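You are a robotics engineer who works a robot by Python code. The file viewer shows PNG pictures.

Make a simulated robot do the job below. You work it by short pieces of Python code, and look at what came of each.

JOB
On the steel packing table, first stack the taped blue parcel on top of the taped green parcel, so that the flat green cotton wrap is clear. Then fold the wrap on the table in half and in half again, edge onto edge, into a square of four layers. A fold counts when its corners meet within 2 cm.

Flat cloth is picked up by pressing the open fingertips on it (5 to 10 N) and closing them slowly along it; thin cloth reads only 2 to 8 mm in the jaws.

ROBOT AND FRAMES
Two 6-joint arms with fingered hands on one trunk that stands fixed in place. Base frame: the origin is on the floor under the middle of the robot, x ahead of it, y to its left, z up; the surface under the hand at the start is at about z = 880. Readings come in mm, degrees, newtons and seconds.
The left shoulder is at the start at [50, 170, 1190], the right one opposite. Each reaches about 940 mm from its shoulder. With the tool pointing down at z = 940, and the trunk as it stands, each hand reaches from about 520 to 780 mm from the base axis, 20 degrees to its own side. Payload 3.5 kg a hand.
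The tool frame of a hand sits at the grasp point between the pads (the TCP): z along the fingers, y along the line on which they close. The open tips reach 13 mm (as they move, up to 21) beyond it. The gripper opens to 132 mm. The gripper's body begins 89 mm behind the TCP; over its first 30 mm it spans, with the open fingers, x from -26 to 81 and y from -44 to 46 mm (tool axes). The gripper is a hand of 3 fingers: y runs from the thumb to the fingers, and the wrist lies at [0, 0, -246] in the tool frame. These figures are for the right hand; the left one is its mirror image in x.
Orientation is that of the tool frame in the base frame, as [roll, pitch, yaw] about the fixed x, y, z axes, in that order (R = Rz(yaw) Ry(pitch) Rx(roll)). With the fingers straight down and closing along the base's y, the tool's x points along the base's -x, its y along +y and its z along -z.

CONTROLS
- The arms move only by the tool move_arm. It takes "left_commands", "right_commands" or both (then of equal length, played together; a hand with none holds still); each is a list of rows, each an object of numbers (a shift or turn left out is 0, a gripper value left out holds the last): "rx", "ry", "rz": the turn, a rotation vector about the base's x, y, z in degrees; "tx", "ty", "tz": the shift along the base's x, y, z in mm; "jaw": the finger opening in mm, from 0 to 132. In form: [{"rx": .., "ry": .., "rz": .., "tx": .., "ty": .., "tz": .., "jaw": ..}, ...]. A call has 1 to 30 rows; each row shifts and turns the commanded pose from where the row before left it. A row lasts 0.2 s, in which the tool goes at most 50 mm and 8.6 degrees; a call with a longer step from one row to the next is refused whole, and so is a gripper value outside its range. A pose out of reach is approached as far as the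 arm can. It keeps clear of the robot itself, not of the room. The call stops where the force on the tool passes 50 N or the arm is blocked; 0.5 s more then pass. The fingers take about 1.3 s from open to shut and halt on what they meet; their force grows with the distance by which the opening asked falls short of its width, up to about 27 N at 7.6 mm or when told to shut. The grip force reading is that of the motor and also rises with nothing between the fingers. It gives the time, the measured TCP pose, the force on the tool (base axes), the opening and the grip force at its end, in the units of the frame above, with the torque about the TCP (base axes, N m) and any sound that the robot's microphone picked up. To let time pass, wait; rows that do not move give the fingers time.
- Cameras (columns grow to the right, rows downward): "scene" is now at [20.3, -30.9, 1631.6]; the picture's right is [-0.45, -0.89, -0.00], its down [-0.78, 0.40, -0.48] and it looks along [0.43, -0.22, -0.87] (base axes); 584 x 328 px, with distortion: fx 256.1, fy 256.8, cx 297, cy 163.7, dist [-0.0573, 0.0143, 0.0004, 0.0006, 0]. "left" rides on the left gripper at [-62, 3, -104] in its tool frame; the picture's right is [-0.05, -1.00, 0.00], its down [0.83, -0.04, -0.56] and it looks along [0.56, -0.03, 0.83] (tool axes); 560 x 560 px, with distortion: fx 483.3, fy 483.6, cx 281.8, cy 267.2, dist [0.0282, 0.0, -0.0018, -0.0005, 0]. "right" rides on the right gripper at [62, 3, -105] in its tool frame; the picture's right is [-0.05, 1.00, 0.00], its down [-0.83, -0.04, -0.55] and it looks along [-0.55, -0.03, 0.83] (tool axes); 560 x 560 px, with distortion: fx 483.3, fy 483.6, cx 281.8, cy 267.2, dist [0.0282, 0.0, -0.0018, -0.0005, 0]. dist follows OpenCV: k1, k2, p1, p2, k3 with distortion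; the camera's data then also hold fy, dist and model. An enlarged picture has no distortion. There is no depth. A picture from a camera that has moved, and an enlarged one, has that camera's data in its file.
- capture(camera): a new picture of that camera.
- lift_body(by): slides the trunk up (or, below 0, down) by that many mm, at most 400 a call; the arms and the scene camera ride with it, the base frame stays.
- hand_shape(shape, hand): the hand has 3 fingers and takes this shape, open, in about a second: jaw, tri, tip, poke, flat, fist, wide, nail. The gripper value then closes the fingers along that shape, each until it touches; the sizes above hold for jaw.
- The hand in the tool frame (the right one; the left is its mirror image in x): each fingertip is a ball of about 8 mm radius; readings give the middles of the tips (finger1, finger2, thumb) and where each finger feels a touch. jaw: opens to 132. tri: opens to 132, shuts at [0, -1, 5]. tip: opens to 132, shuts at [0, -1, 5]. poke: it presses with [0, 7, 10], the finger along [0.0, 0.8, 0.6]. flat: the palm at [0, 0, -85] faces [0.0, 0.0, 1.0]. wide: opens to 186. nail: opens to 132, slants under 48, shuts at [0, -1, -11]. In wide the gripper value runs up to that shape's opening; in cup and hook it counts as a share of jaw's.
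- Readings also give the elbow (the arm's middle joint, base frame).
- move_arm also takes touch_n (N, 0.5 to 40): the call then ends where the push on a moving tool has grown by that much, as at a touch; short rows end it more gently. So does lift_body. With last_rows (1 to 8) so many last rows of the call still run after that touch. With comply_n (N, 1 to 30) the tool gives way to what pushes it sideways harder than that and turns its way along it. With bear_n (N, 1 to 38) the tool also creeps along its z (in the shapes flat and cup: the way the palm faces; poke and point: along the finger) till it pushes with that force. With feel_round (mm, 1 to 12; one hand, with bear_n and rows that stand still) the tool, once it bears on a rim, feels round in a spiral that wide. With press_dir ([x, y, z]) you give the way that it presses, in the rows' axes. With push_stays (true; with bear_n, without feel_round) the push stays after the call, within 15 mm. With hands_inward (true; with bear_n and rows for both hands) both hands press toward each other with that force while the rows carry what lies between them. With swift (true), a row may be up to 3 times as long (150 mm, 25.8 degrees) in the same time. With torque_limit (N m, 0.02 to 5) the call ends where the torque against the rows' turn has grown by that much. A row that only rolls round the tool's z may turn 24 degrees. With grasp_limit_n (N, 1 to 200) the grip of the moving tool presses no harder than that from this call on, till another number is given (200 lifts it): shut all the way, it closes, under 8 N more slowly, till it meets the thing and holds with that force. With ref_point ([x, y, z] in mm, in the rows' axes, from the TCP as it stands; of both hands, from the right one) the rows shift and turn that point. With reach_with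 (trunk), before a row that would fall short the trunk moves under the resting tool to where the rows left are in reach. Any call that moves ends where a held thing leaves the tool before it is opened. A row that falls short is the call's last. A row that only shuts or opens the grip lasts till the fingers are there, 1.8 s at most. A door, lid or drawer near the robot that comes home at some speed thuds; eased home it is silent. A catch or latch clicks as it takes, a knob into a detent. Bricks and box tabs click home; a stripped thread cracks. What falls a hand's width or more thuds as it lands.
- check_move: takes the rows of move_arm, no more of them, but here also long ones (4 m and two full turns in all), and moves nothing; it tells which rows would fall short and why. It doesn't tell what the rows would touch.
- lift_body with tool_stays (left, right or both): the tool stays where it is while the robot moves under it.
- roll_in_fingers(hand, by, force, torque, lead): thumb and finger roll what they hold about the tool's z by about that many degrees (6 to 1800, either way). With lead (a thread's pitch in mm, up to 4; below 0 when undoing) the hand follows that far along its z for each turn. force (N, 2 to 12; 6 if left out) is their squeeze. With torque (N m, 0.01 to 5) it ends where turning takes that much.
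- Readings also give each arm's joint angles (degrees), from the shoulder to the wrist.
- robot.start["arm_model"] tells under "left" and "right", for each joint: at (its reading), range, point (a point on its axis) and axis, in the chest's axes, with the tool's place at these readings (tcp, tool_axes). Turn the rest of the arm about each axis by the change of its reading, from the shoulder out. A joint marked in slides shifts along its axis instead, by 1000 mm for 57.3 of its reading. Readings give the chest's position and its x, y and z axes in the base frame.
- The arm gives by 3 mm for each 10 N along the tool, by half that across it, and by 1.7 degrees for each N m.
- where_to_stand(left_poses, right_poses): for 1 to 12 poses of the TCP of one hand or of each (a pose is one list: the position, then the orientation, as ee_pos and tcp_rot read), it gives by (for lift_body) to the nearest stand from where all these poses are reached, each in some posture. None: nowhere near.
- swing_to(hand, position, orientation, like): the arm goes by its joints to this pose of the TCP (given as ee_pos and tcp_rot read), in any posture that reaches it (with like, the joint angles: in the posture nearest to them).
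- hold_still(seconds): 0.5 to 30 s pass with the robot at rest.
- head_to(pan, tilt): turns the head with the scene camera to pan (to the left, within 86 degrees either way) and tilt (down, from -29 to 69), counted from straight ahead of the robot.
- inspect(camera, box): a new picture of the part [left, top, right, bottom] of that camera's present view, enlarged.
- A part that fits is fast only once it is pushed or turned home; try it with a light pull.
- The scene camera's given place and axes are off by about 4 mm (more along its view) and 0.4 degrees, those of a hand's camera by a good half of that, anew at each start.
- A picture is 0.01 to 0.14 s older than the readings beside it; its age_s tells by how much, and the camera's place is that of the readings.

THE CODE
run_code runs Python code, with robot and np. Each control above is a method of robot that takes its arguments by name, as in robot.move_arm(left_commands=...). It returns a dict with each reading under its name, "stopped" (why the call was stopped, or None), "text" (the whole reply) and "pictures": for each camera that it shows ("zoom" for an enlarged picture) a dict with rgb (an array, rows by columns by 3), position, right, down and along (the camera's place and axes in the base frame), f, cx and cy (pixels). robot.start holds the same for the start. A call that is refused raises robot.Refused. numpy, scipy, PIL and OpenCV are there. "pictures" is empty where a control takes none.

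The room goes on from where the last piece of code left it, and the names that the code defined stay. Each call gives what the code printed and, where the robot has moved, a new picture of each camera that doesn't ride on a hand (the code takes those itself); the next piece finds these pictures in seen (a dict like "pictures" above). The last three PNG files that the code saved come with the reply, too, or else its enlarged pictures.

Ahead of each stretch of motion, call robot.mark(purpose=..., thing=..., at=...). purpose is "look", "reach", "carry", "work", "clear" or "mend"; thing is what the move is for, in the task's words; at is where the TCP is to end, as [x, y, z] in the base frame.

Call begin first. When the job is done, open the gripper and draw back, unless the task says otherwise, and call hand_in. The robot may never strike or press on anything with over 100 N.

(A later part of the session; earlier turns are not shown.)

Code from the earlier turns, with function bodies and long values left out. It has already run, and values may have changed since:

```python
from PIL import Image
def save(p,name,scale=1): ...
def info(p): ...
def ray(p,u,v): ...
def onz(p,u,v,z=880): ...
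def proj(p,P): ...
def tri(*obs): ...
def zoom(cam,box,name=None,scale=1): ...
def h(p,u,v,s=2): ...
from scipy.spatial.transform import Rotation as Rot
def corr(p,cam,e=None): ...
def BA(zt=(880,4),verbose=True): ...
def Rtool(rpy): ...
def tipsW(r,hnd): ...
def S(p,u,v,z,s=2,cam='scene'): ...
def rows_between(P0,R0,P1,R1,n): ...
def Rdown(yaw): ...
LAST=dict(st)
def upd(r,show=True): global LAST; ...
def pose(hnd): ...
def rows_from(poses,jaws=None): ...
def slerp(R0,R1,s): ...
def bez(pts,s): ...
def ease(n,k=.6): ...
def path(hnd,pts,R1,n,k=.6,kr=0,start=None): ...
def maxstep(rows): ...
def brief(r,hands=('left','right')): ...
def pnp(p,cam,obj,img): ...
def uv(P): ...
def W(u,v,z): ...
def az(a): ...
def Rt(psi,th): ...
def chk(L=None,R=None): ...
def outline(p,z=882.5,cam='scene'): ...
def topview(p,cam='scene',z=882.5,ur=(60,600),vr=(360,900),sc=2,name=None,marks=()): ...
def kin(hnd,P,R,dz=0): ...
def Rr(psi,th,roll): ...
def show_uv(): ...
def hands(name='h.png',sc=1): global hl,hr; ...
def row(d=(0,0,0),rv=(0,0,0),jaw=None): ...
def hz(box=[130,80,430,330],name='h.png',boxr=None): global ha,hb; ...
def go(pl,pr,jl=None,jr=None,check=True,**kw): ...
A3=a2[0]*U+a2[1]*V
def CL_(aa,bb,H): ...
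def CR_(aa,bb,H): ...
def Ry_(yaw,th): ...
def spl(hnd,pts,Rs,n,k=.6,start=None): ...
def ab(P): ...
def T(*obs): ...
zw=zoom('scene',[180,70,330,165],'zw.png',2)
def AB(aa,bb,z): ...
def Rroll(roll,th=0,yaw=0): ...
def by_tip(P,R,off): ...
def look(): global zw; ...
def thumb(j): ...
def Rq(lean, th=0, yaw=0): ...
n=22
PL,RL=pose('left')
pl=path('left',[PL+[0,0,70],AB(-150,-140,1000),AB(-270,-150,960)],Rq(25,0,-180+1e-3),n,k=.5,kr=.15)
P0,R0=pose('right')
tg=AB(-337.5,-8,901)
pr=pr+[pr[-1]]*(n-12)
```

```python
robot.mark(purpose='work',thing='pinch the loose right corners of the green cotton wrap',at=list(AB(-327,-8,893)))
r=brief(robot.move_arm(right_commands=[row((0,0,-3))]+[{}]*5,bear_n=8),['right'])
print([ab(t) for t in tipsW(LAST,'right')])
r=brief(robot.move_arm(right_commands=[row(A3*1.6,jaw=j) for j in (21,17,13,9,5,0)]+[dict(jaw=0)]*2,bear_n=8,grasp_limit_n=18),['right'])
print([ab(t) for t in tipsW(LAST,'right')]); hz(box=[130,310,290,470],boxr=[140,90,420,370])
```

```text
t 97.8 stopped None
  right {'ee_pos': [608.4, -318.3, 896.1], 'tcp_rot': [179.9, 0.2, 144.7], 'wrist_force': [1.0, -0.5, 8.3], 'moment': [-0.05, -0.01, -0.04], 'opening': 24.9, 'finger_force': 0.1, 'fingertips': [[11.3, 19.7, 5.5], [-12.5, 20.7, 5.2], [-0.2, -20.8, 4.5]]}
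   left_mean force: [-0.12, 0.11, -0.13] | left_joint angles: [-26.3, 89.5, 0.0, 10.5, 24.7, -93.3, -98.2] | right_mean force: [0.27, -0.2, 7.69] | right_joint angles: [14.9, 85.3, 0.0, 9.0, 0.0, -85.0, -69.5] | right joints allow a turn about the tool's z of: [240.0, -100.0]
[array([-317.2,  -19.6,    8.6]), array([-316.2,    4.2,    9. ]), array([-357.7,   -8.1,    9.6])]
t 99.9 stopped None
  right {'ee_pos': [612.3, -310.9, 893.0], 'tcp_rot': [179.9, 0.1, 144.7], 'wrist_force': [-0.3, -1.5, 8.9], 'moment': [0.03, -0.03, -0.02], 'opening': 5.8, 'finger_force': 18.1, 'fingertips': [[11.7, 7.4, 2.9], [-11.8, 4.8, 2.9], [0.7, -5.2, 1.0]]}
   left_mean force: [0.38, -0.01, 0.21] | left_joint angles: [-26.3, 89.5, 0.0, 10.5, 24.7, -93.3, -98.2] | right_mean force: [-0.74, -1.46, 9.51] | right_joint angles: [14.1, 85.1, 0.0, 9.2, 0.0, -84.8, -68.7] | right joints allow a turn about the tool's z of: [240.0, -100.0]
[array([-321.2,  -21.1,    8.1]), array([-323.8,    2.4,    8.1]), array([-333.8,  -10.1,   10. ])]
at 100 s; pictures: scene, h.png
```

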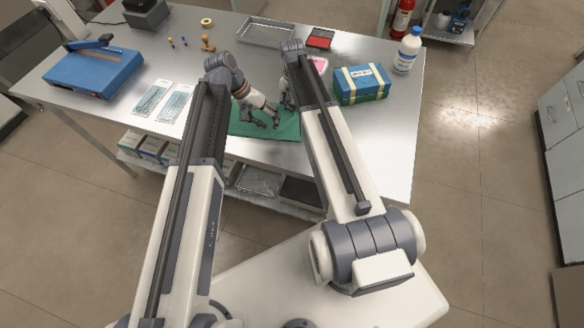

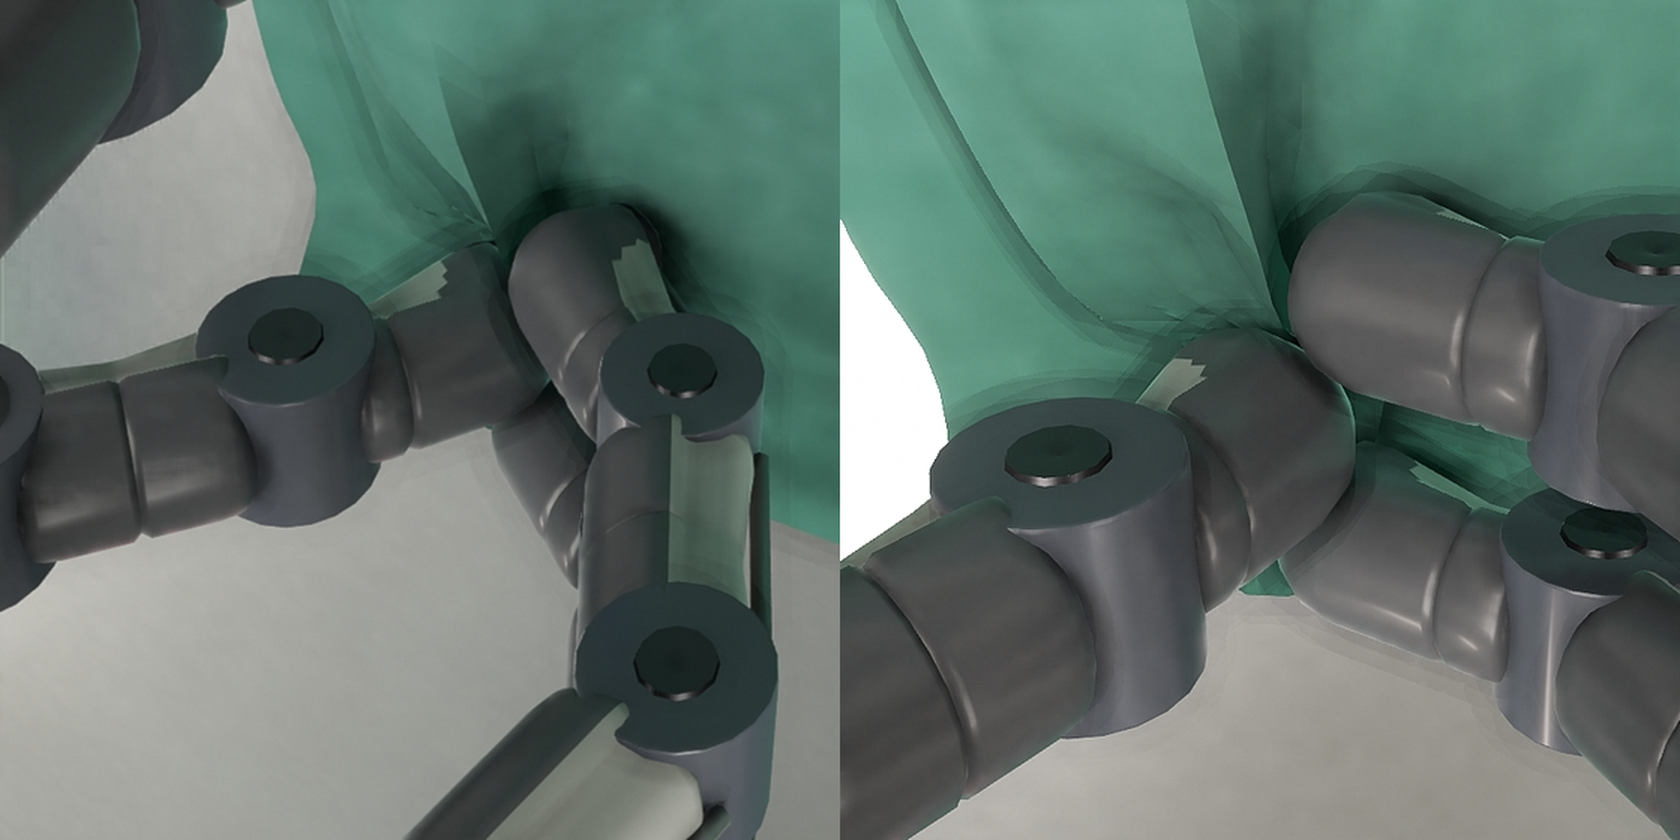

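```python
print('bottom',[ab(S(hb,x-840,y,882.5,s=1.5,cam='right')) for x,y in [(842,222),(915,335),(943,400),(947,435)]])
print('top',[ab(S(hb,x-840,y,884.5,s=1.5,cam='right')) for x,y in [(895,5),(985,190),(1080,305),(1150,335)]])
print('bottom L',[ab(S(ha,x,y,882.5,s=1.5,cam='left')) for x,y in [(255,5),(295,125),(315,185),(303,270)]])
look()
```

```text
bottom [array([-366.6,  -25. ,    0.5]), array([-362.4,  -14.4,    0.5]), array([-361.1,   -7.8,    0.5]), array([-361.4,   -4.2,    0.5])]
top [array([-358.3,  -42.6,    2.5]), array([-353.8,  -27.8,    2.5]), array([-347.4,  -17.4,    2.5]), array([-341.8,  -14.3,    2.5])]
bottom L [array([-366.8,  -35.4,    0.5]), array([-362.6,  -20. ,    0.5]), array([-360.4,  -11.9,    0.5]), array([-362.9,    2.4,    0.5])]
at 100 s; pictures: h.png, zw.png
```

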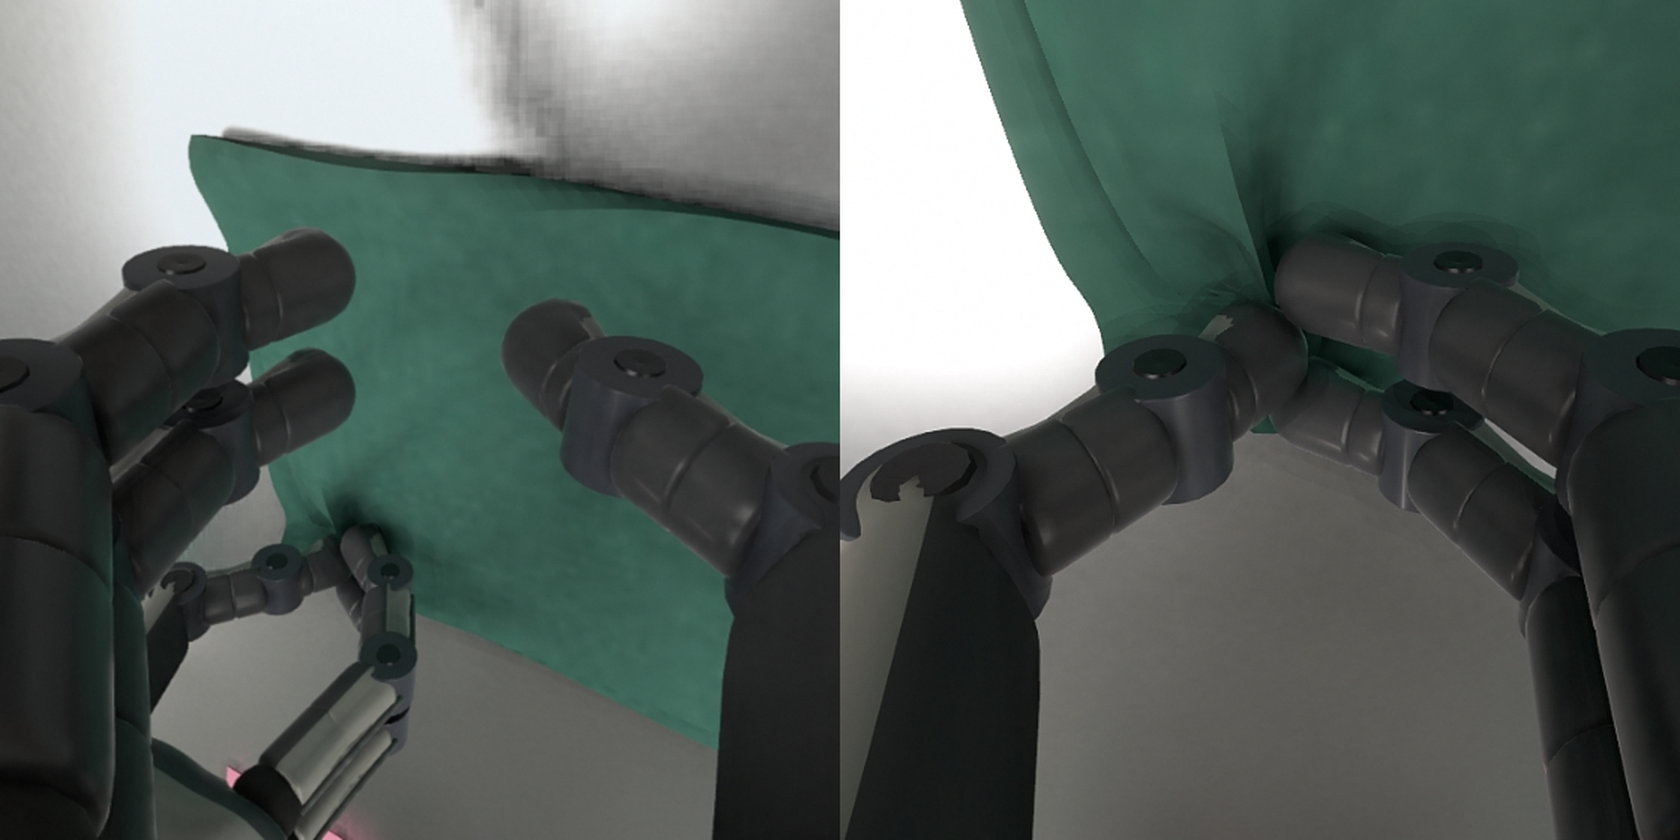

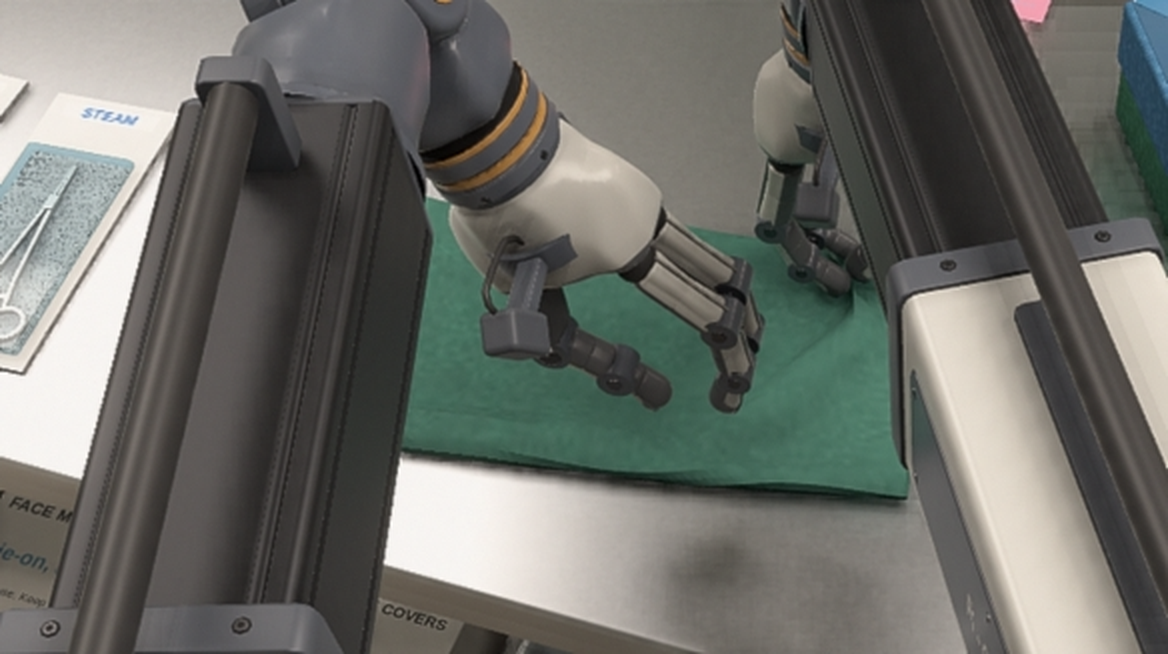

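```python
pr=path('right',[AB(-328,-9,912),AB(-326,-12,925)],Rq(-14),5,k=.5,kr=.9)
robot.mark(purpose='work',thing='lift the loose right corners of the green cotton wrap',at=list(pr[-1][0]))
r=go(None,pr); look(); hz(box=[110,270,320,480],boxr=[140,90,420,370],name='h2.png')
```

```text
[(np.float64(7.987776852033439), np.float64(3.981061464422181))]
t 101.4 stopped None
  left {'ee_pos': [531.1, -181.9, 960.0], 'tcp_rot': [155.1, 0.1, -35.1], 'wrist_force': [-0.7, 0.6, 0.4], 'moment': [0.0, -0.02, 0.03], 'opening': 24.0, 'finger_force': 0.0, 'fingertips': [[-11.9, 21.5, 5.6], [11.7, 21.3, 6.2], [0.0, -21.2, 3.9]]}
  right {'ee_pos': [611.5, -307.4, 921.5], 'tcp_rot': [165.9, 0.0, 144.6], 'wrist_force': [0.3, 0.1, 0.4], 'moment': [0.0, -0.02, -0.02], 'opening': 4.8, 'finger_force': 18.1, 'fingertips': [[11.7, 7.4, 2.9], [-12.3, 4.0, 2.2], [0.0, -3.9, 0.9]]}
   left_joint angles: [-26.3, 89.5, 0.0, 10.5, 24.7, -93.3, -98.2] | right_joint angles: [19.4, 87.2, 0.0, 8.0, 13.6, -83.5, -75.2] | right joints allow a turn about the tool's z of: [240.0, -90.0]
left [242.5 506.3 960. ] tips [array([219. , 498.1, 964. ]), array([222.8, 521.4, 963.3]), array([259.9, 503.4, 947.5])]
right [209.4 651.6 921.5] tips [array([215.3, 638.8, 920.5]), array([215.7, 663.1, 920.3]), array([205.8, 652.2, 919.7])]
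at 102 s; pictures: scene, h.png, zw.png, h2.png
```

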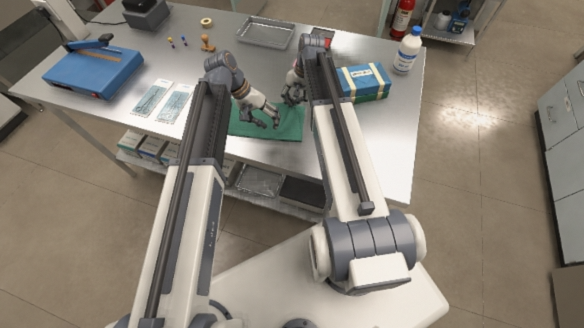

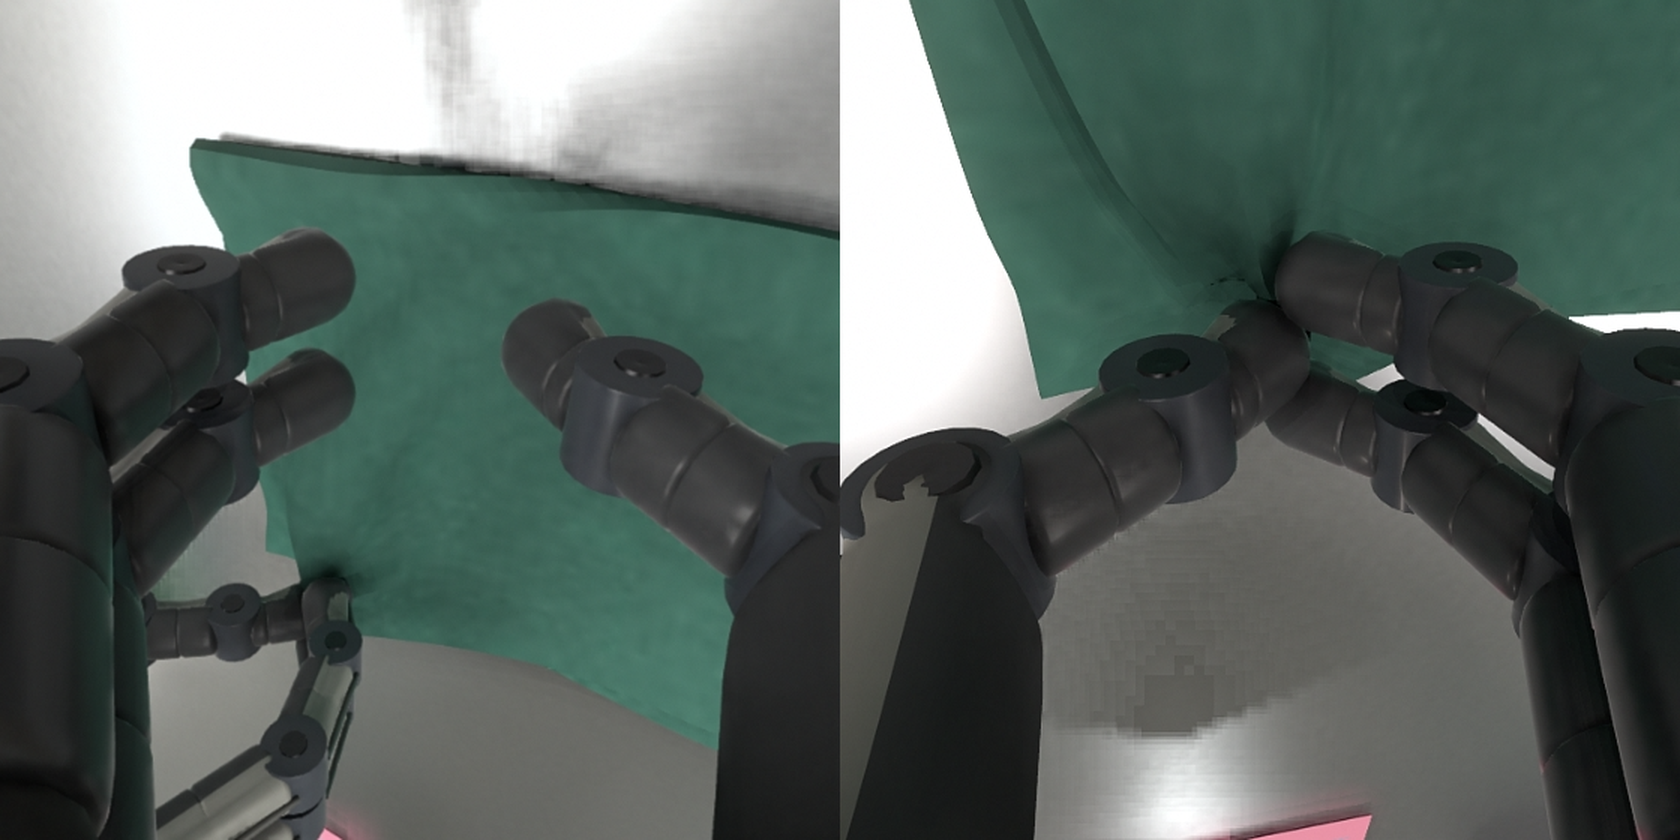

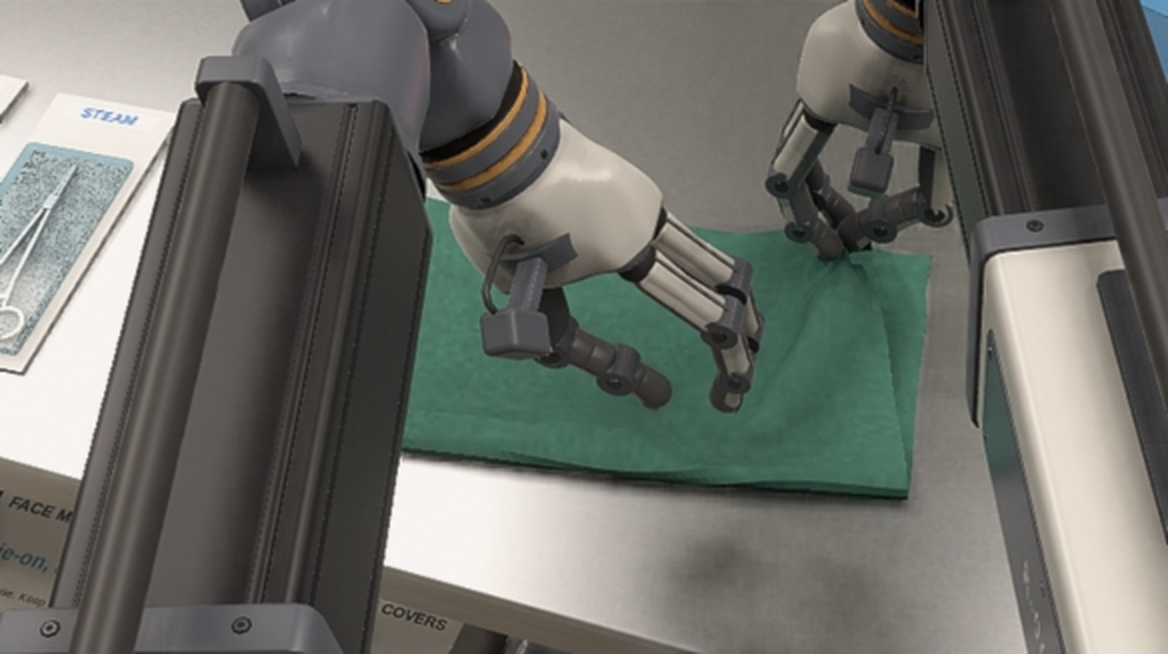

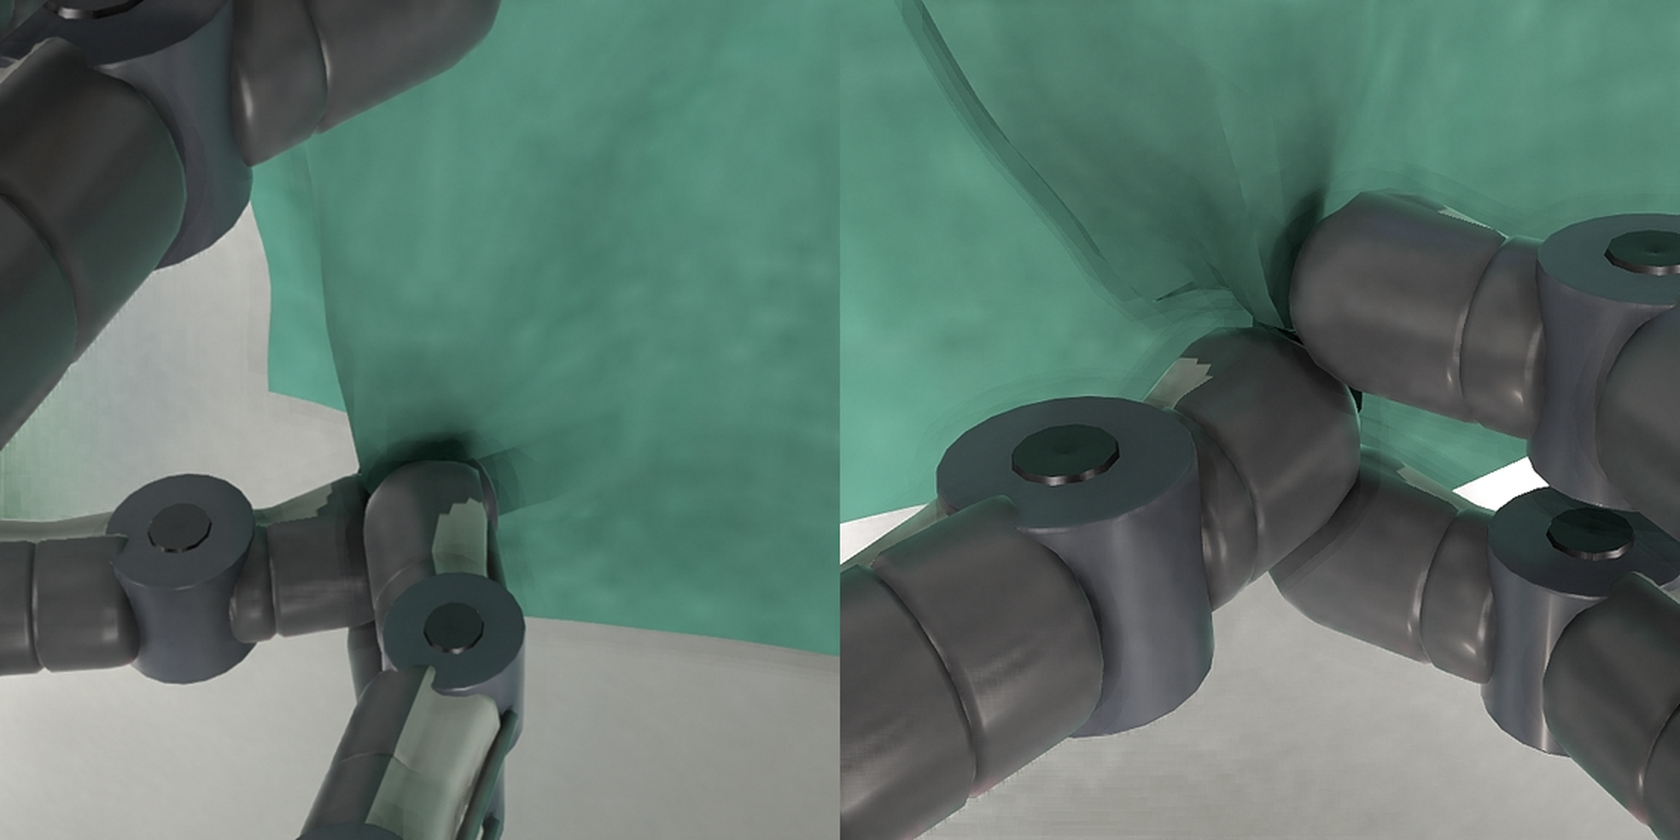

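```python
print('bottom',[ab(S(hr,x-840,y,882.5,s=1.5,cam='right')) for x,y in [(1041,399),(1015,290),(985,235),(912,5),(1095,386)]])
print('bottom L',[ab(S(ha,x,y,882.5,s=1.5,cam='left')) for x,y in [(268,390),(270,280),(252,210)]],'scene',ab(S(zw,931,255,882.5)))
print('crease',[ab(S(hl,x,y,886,s=1.5,cam='left')) for x,y in [(196,139),(191,160),(222,235),(300,148),(500,175)]],ab(S(zw,907,497,885)))
print([ab(t) for t in tipsW(LAST,'right')])
```

```text
bottom [array([-369.3,   12.8,    0.5]), array([-368.7,  -12.7,    0.5]), array([-371.4,  -24.2,    0.5]), array([-372.5,  -61.5,    0.5]), array([-357.7,   11.8,    0.5])]
bottom L [array([-371.2,   11.8,    0.5]), array([-369. ,  -12.1,    0.5]), array([-371.2,  -24.8,    0.5])] scene [-370.    12.1    0.5]
crease [array([-380. , -153.4,    4. ]), array([-382.8, -147. ,    4. ]), array([-374.3, -125.9,    4. ]), array([-344.6, -156.7,    4. ]), array([-287.1, -159.7,    4. ])] [-378.9 -154.1    3. ]
[array([-318.3,  -23.8,   38.5]), array([-321.8,    0.2,   38.3]), array([-329.8,  -12.1,   37.7])]
at 102 s; pictures: none, as the robot has not moved
```

```python
look()
print(pose('right'),pose('left'))
```

```text
(array([ 611.5, -307.4,  921.5]), array([[-0.8,  0.6,  0.1],
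       [ 0.6,  0.8,  0.2],
       [ 0. ,  0.2, -1. ]])) (array([ 531.1, -181.9,  960. ]), array([[ 0.8, -0.5, -0.2],
       [-0.6, -0.7, -0.3],
       [-0. ,  0.4, -0.9]]))
at 102 s; pictures: h.png, zw.png
```

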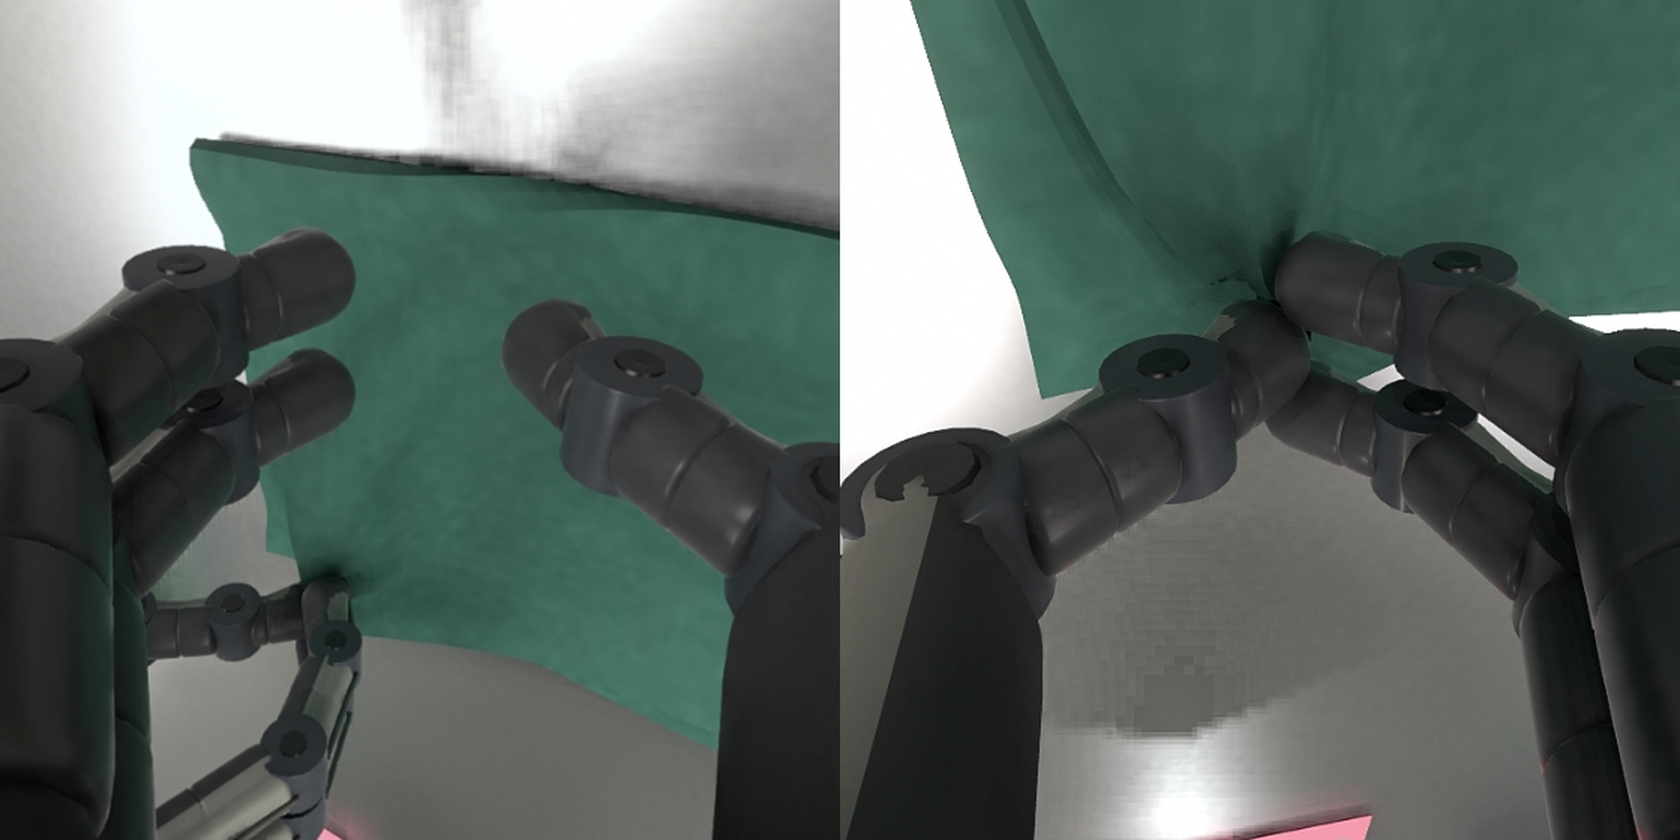

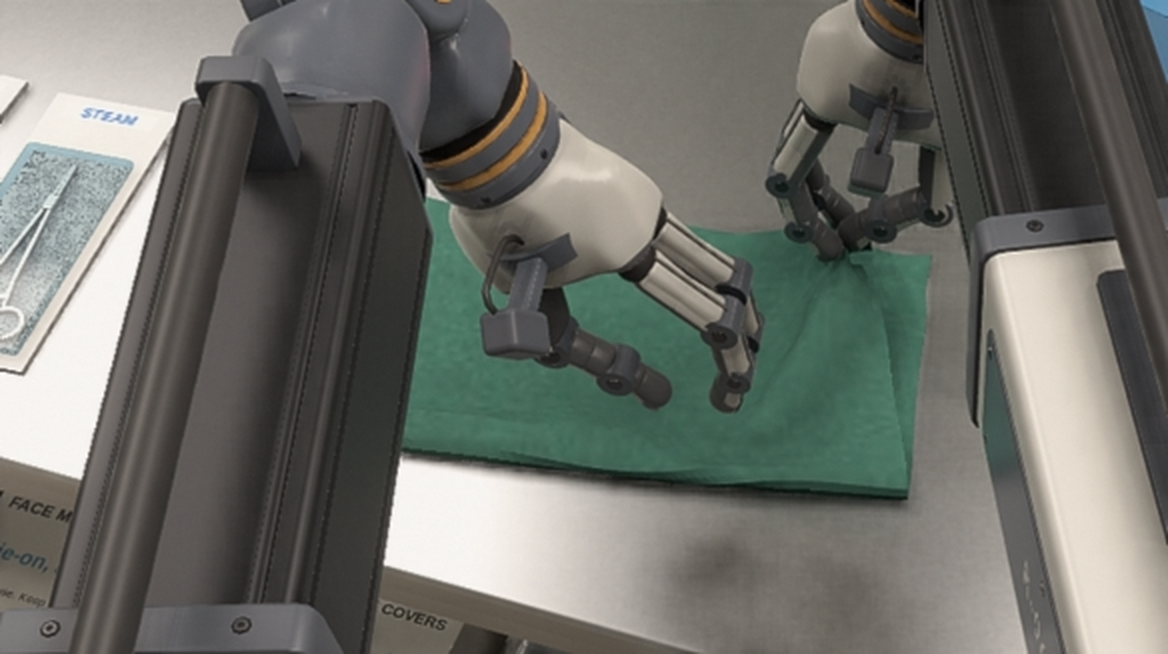

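```python
robot.mark(purpose='mend',thing='green cotton wrap: take both layers of the right corner',at=[float(x) for x in AB(-341.5,-8,902)])
p1=path('right',[AB(-325,-8,902)],Rq(0),4,k=.5,kr=.5)
p2=path('right',[AB(-341.5,-8,902)],Rq(0),4,k=.3,start=p1[-1])
pr=p1+p2[1:]
jr=[None]*4+[8,15,22,26.5]
r=go(None,pr,None,jr)
print([ab(t).round(1) for t in tipsW(LAST,'right')])
look()
```

```text
[(np.float64(5.925625720625122), np.float64(4.186006248323734))]
t 103.5 stopped None
  left {'ee_pos': [531.1, -181.8, 959.9], 'tcp_rot': [155.1, 0.1, -35.1], 'wrist_force': [-0.5, 0.4, -0.5], 'moment': [-0.02, -0.01, 0.0], 'opening': 24.0, 'finger_force': 0.0, 'fingertips': [[-11.9, 21.5, 5.6], [11.7, 21.3, 6.2], [0.0, -21.2, 3.9]]}
  right {'ee_pos': [607.6, -322.2, 901.1], 'tcp_rot': [179.9, 0.0, 144.7], 'wrist_force': [-0.1, 0.2, 0.1], 'moment': [0.01, 0.0, 0.0], 'opening': 26.1, 'finger_force': 0.0, 'fingertips': [[12.1, 21.4, 5.2], [-11.8, 20.9, 4.9], [-0.6, -21.3, 4.2]]}
   left_joint angles: [-26.3, 89.5, 0.0, 10.5, 24.7, -93.3, -98.2] | right_joint angles: [15.2, 86.0, 0.0, 9.0, 0.0, -85.9, -69.9] | right joints allow a turn about the tool's z of: [240.0, -100.0]
left [242.6 506.2 959.9] tips [array([219.1, 498.1, 963.9]), array([222.9, 521.4, 963.2]), array([259.9, 503.3, 947.4])]
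right [196.1 659.2 901.1] tips [array([215.3, 643.8, 895.9]), array([218.6, 667.5, 896.2]), array([175.1, 663.2, 896.9])]
[array([-319.1,  -18.8,   13.9]), array([-319.6,    5.1,   14.2]), array([-361.8,   -6.1,   14.9])]
at 104 s; pictures: scene, h.png, zw.png
```

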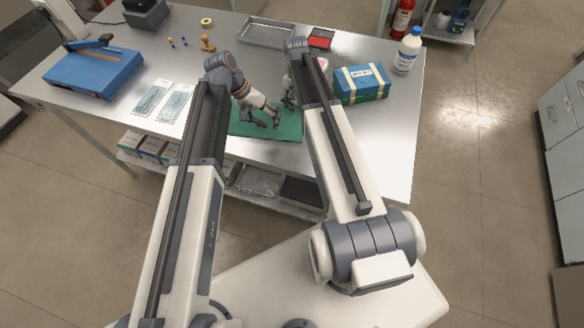

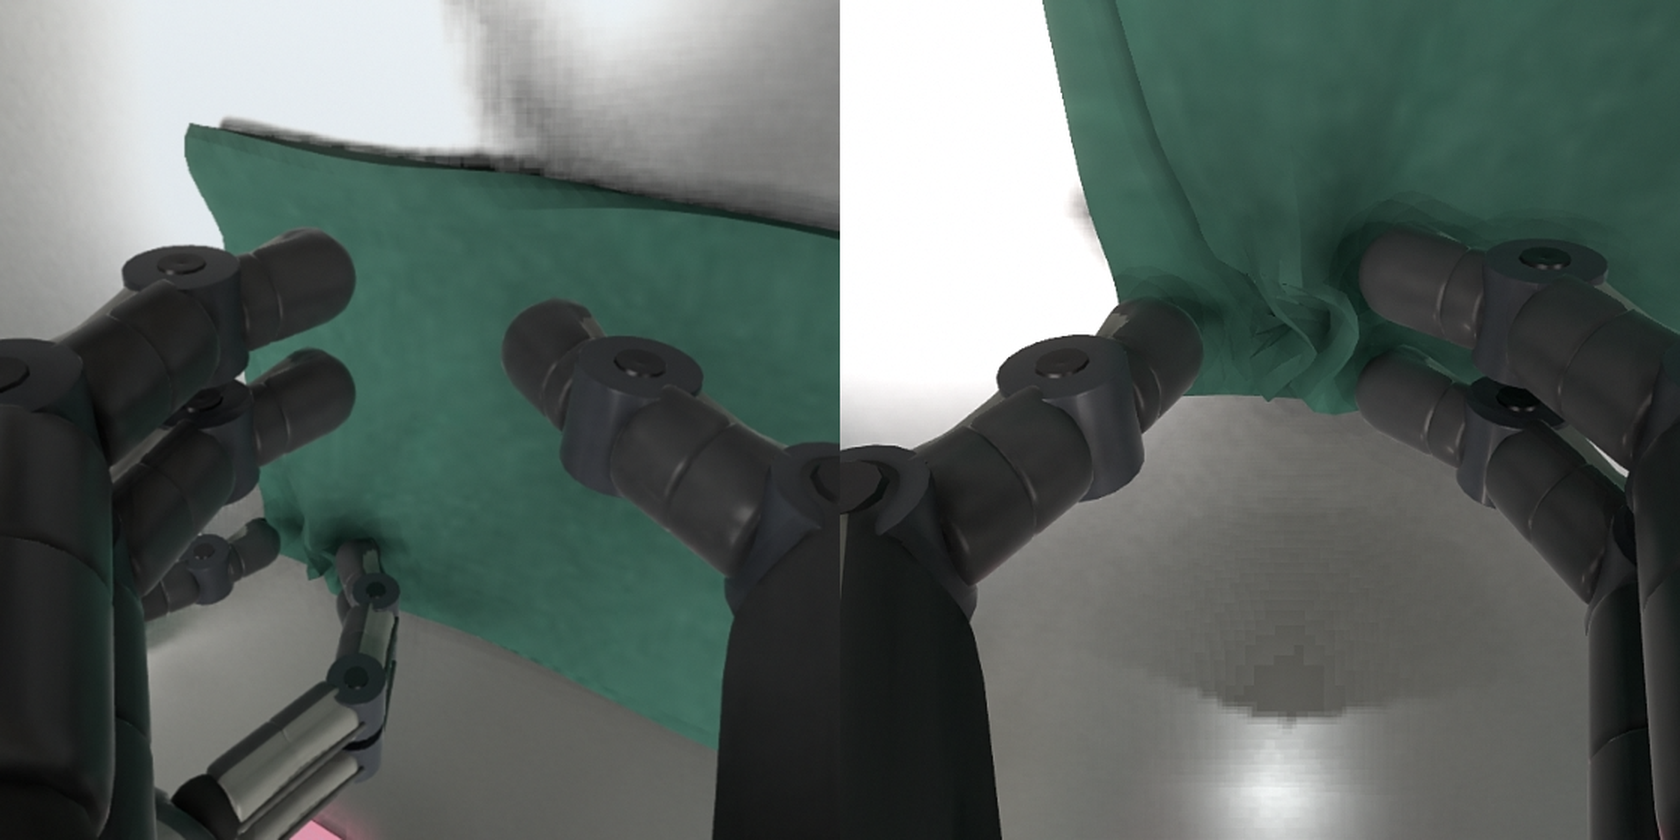

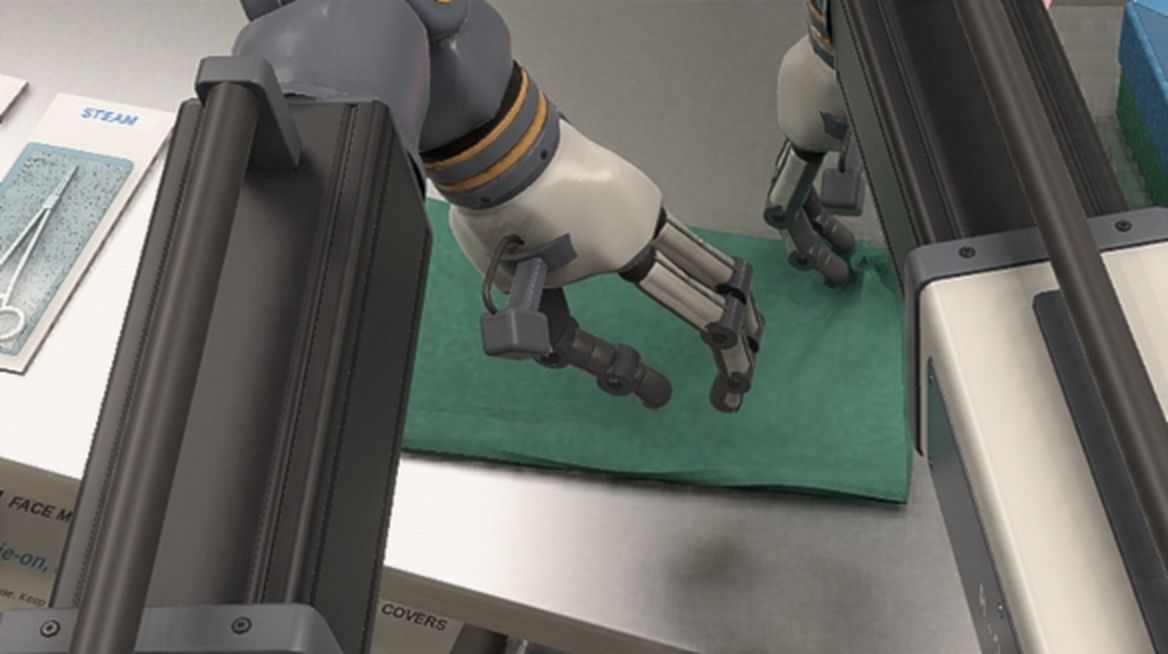

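```python
ha=zoom('left',[110,310,270,470]); hb=zoom('right',[160,130,400,330])
print(ha['rgb'].shape,hb['rgb'].shape)
save(ha,'ha.png',1.5); save(hb,'hb.png',1.5)
for (x,y) in [(1045,10),(1085,170),(1118,290),(1190,394),(1260,397),(1330,413)]:
    print((x,y),ab(S(hr,x-840,y,883,1.5,'right')).round(1))
```

```text
(560, 560, 3) (560, 560, 3)
(1045, 10) [-374.6  -56.7    1. ]
(1085, 170) [-373.2  -33.4    1. ]
(1118, 290) [-371.3  -11.5    1. ]
(1190, 394) [-360.5   11.8    1. ]
(1260, 397) [-346.5   13.2    1. ]
(1330, 413) [-332.3   17.9    1. ]
at 104 s; pictures: ha.png, hb.png
```

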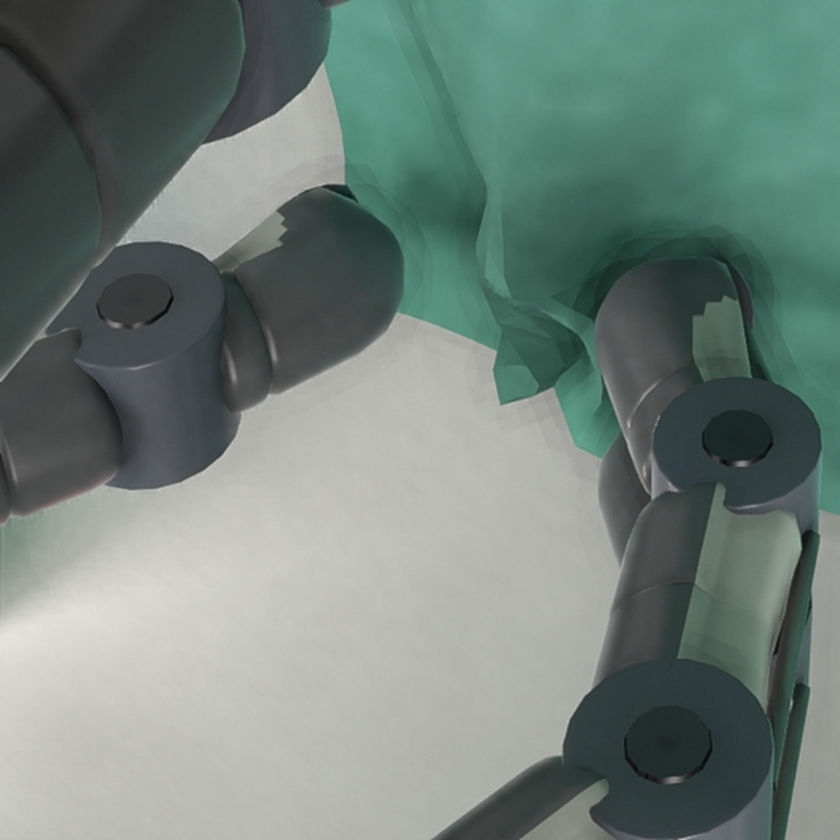

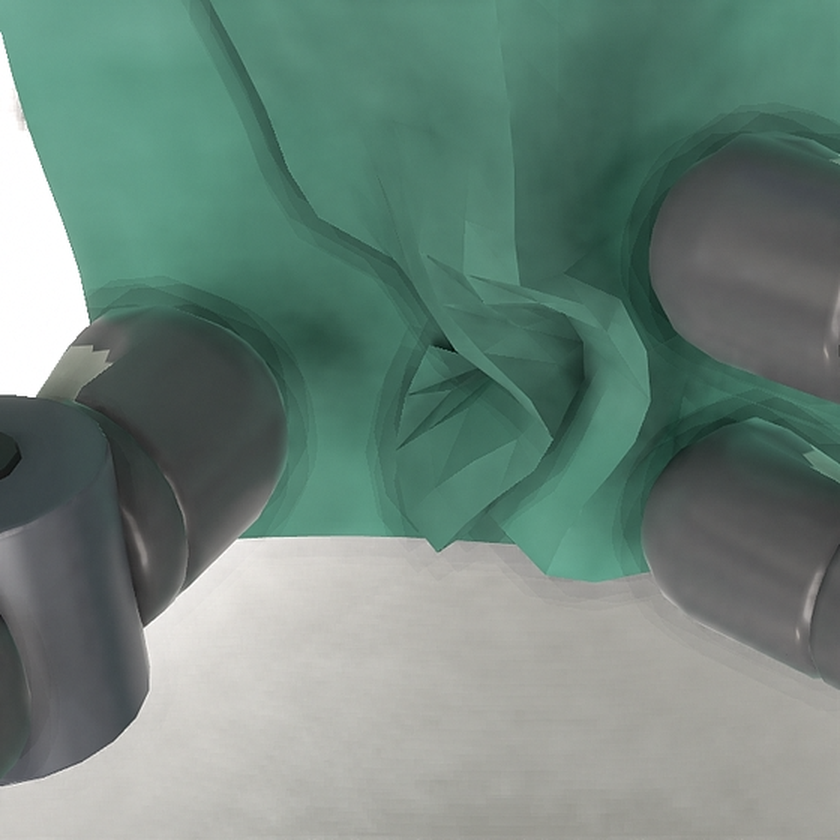

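```python
for (l,r_) in [((585,345),(552,440)),((500,405),(441,551)),((497,292),(390,260)),((480,255),(315,215)),((575,445),(550,575)),((545,395),(490,500)),((495,350),(397,450))]:
    print(l,r_,T(('left',ha,*l,1.5),('right',hb,*r_,1.5)))
h1=zoom('right',[255,180,355,280]); h2=zoom('left',[185,345,245,405])
def enh(im,s=1.5):
    g=im.astype(float); lo,hi=np.percentile(g[...,1],1),np.percentile(g[...,1],85)
    g=np.clip((g-lo*.8)/(hi*1.15-lo*.8),0,1)*255
    return np.array(Image.fromarray(g.astype(np.uint8)).resize((int(560*s),int(560*s)),Image.LANCZOS))
Image.fromarray(np.hstack([enh(h2['rgb']),enh(h1['rgb'])])).save('h.png')
zs=zoom('scene',[275,92,310,118],'zs.png',2)
```

```text
(585, 345) (552, 440) (array([-336.1,    0.7,    3.8]), [1.6, 1.6])
(500, 405) (441, 551) (array([-344.8,    8.8,    8.6]), [0.6, 0.6])
(497, 292) (390, 260) (array([-344.7,  -15.4,   11.1]), [2.9, 2.9])
(480, 255) (315, 215) (array([-349.2,  -17.5,    8.7]), [3.8, 3.8])
(575, 445) (550, 575) (array([-336. ,   12.5,    7.1]), [0.8, 0.8])
(545, 395) (490, 500) (array([-340.3,    5.9,    6.7]), [0.0, 0.0])
(495, 350) (397, 450) (array([-347.1,    1.5,    6.5]), [0.6, 0.6])
at 104 s; pictures: h.png, zs.png
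```

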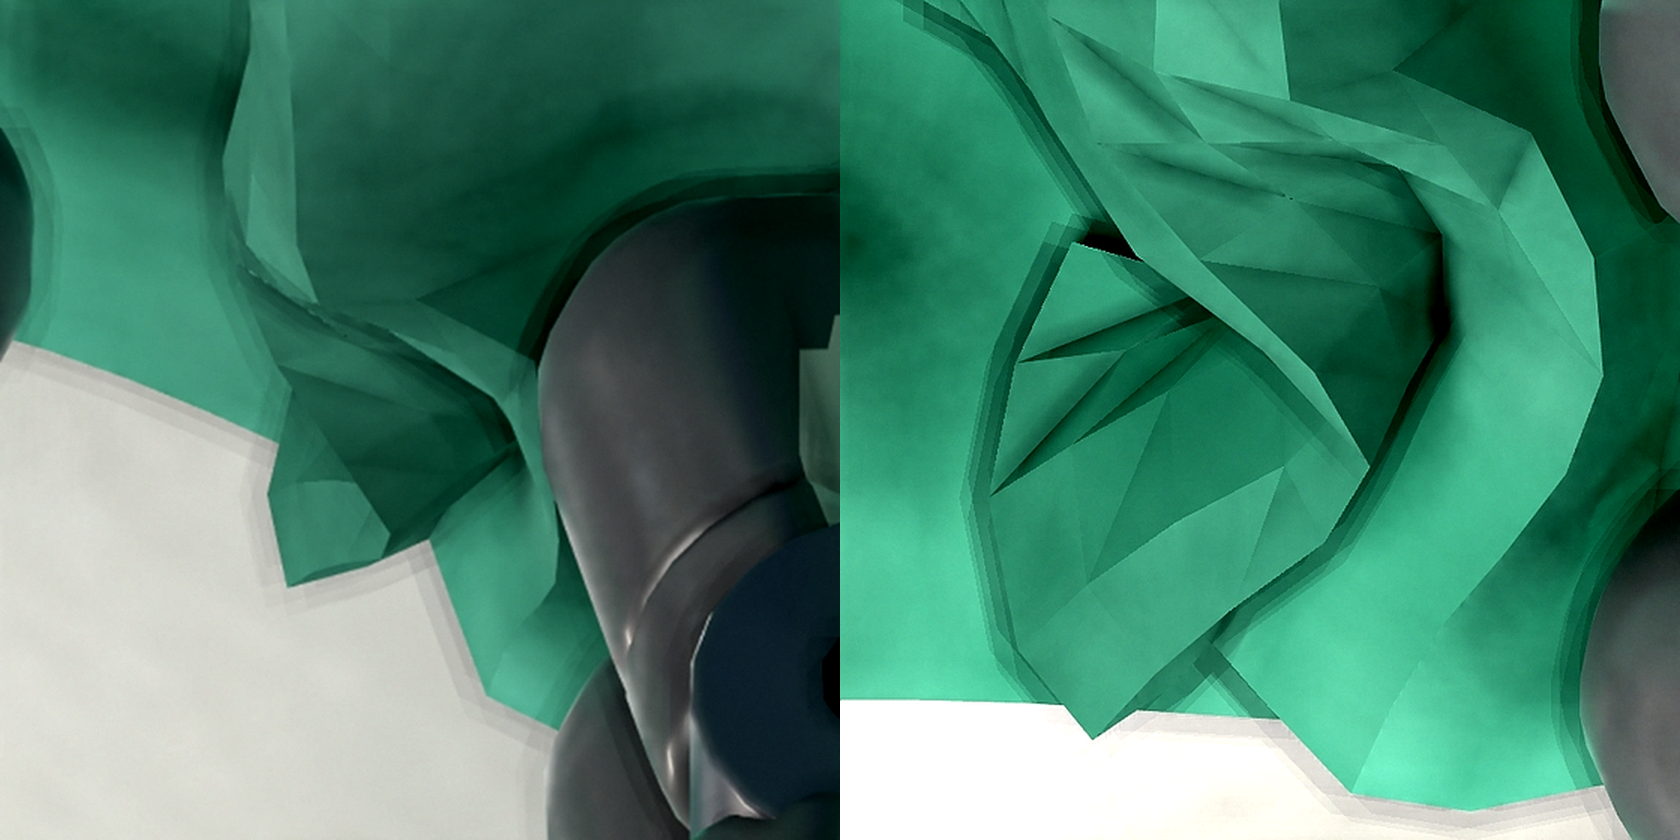

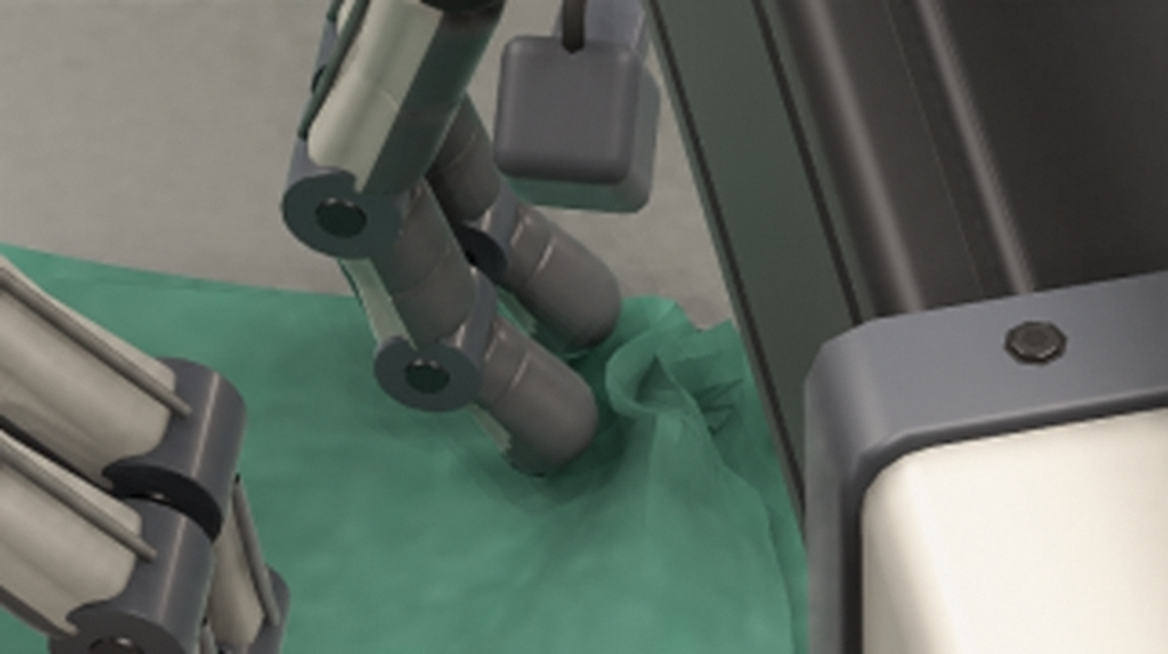

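```python
robot.mark(purpose='reach',thing='green cotton wrap: both layers of the right loose corner',at=[float(x) for x in AB(-326,-8,895)])
rows=[row(-A3*0.5),row(-A3*0.5),row(),row(),row()]+[row(A3*2.1,jaw=j) for j in (22.5,19,15.5,12,8.5,5,0)]+[row(jaw=0)]
r=brief(robot.move_arm(right_commands=rows,bear_n=8,grasp_limit_n=13),('right',))
print([ab(t).round(1) for t in tipsW(LAST,'right')], ab(LAST['right_ee_pos']))
hz([110,310,270,470],'h.png',[160,130,400,330])
```

```text
t 106.3 stopped None
  right {'ee_pos': [614.1, -311.3, 893.0], 'tcp_rot': [179.9, 0.1, 144.7], 'wrist_force': [-0.4, -0.8, 9.5], 'moment': [0.01, -0.03, -0.02], 'opening': 9.1, 'finger_force': 13.0, 'fingertips': [[11.9, 6.2, 1.1], [-12.8, 7.4, 2.4], [-0.2, -7.1, 0.7]]}
   left_joint angles: [-26.3, 89.5, 0.0, 10.5, 24.7, -93.3, -98.2] | right_joint angles: [14.0, 85.1, 0.0, 9.3, -0.1, -84.9, -68.7] | right joints allow a turn about the tool's z of: [240.0, -100.0]
[array([-321.7,  -19.6,    9.9]), array([-320.5,    5.1,    8.6]), array([-335. ,   -7.5,   10.3])] [-327.9   -7.7   11. ]
at 106 s; pictures: scene, h.png
```

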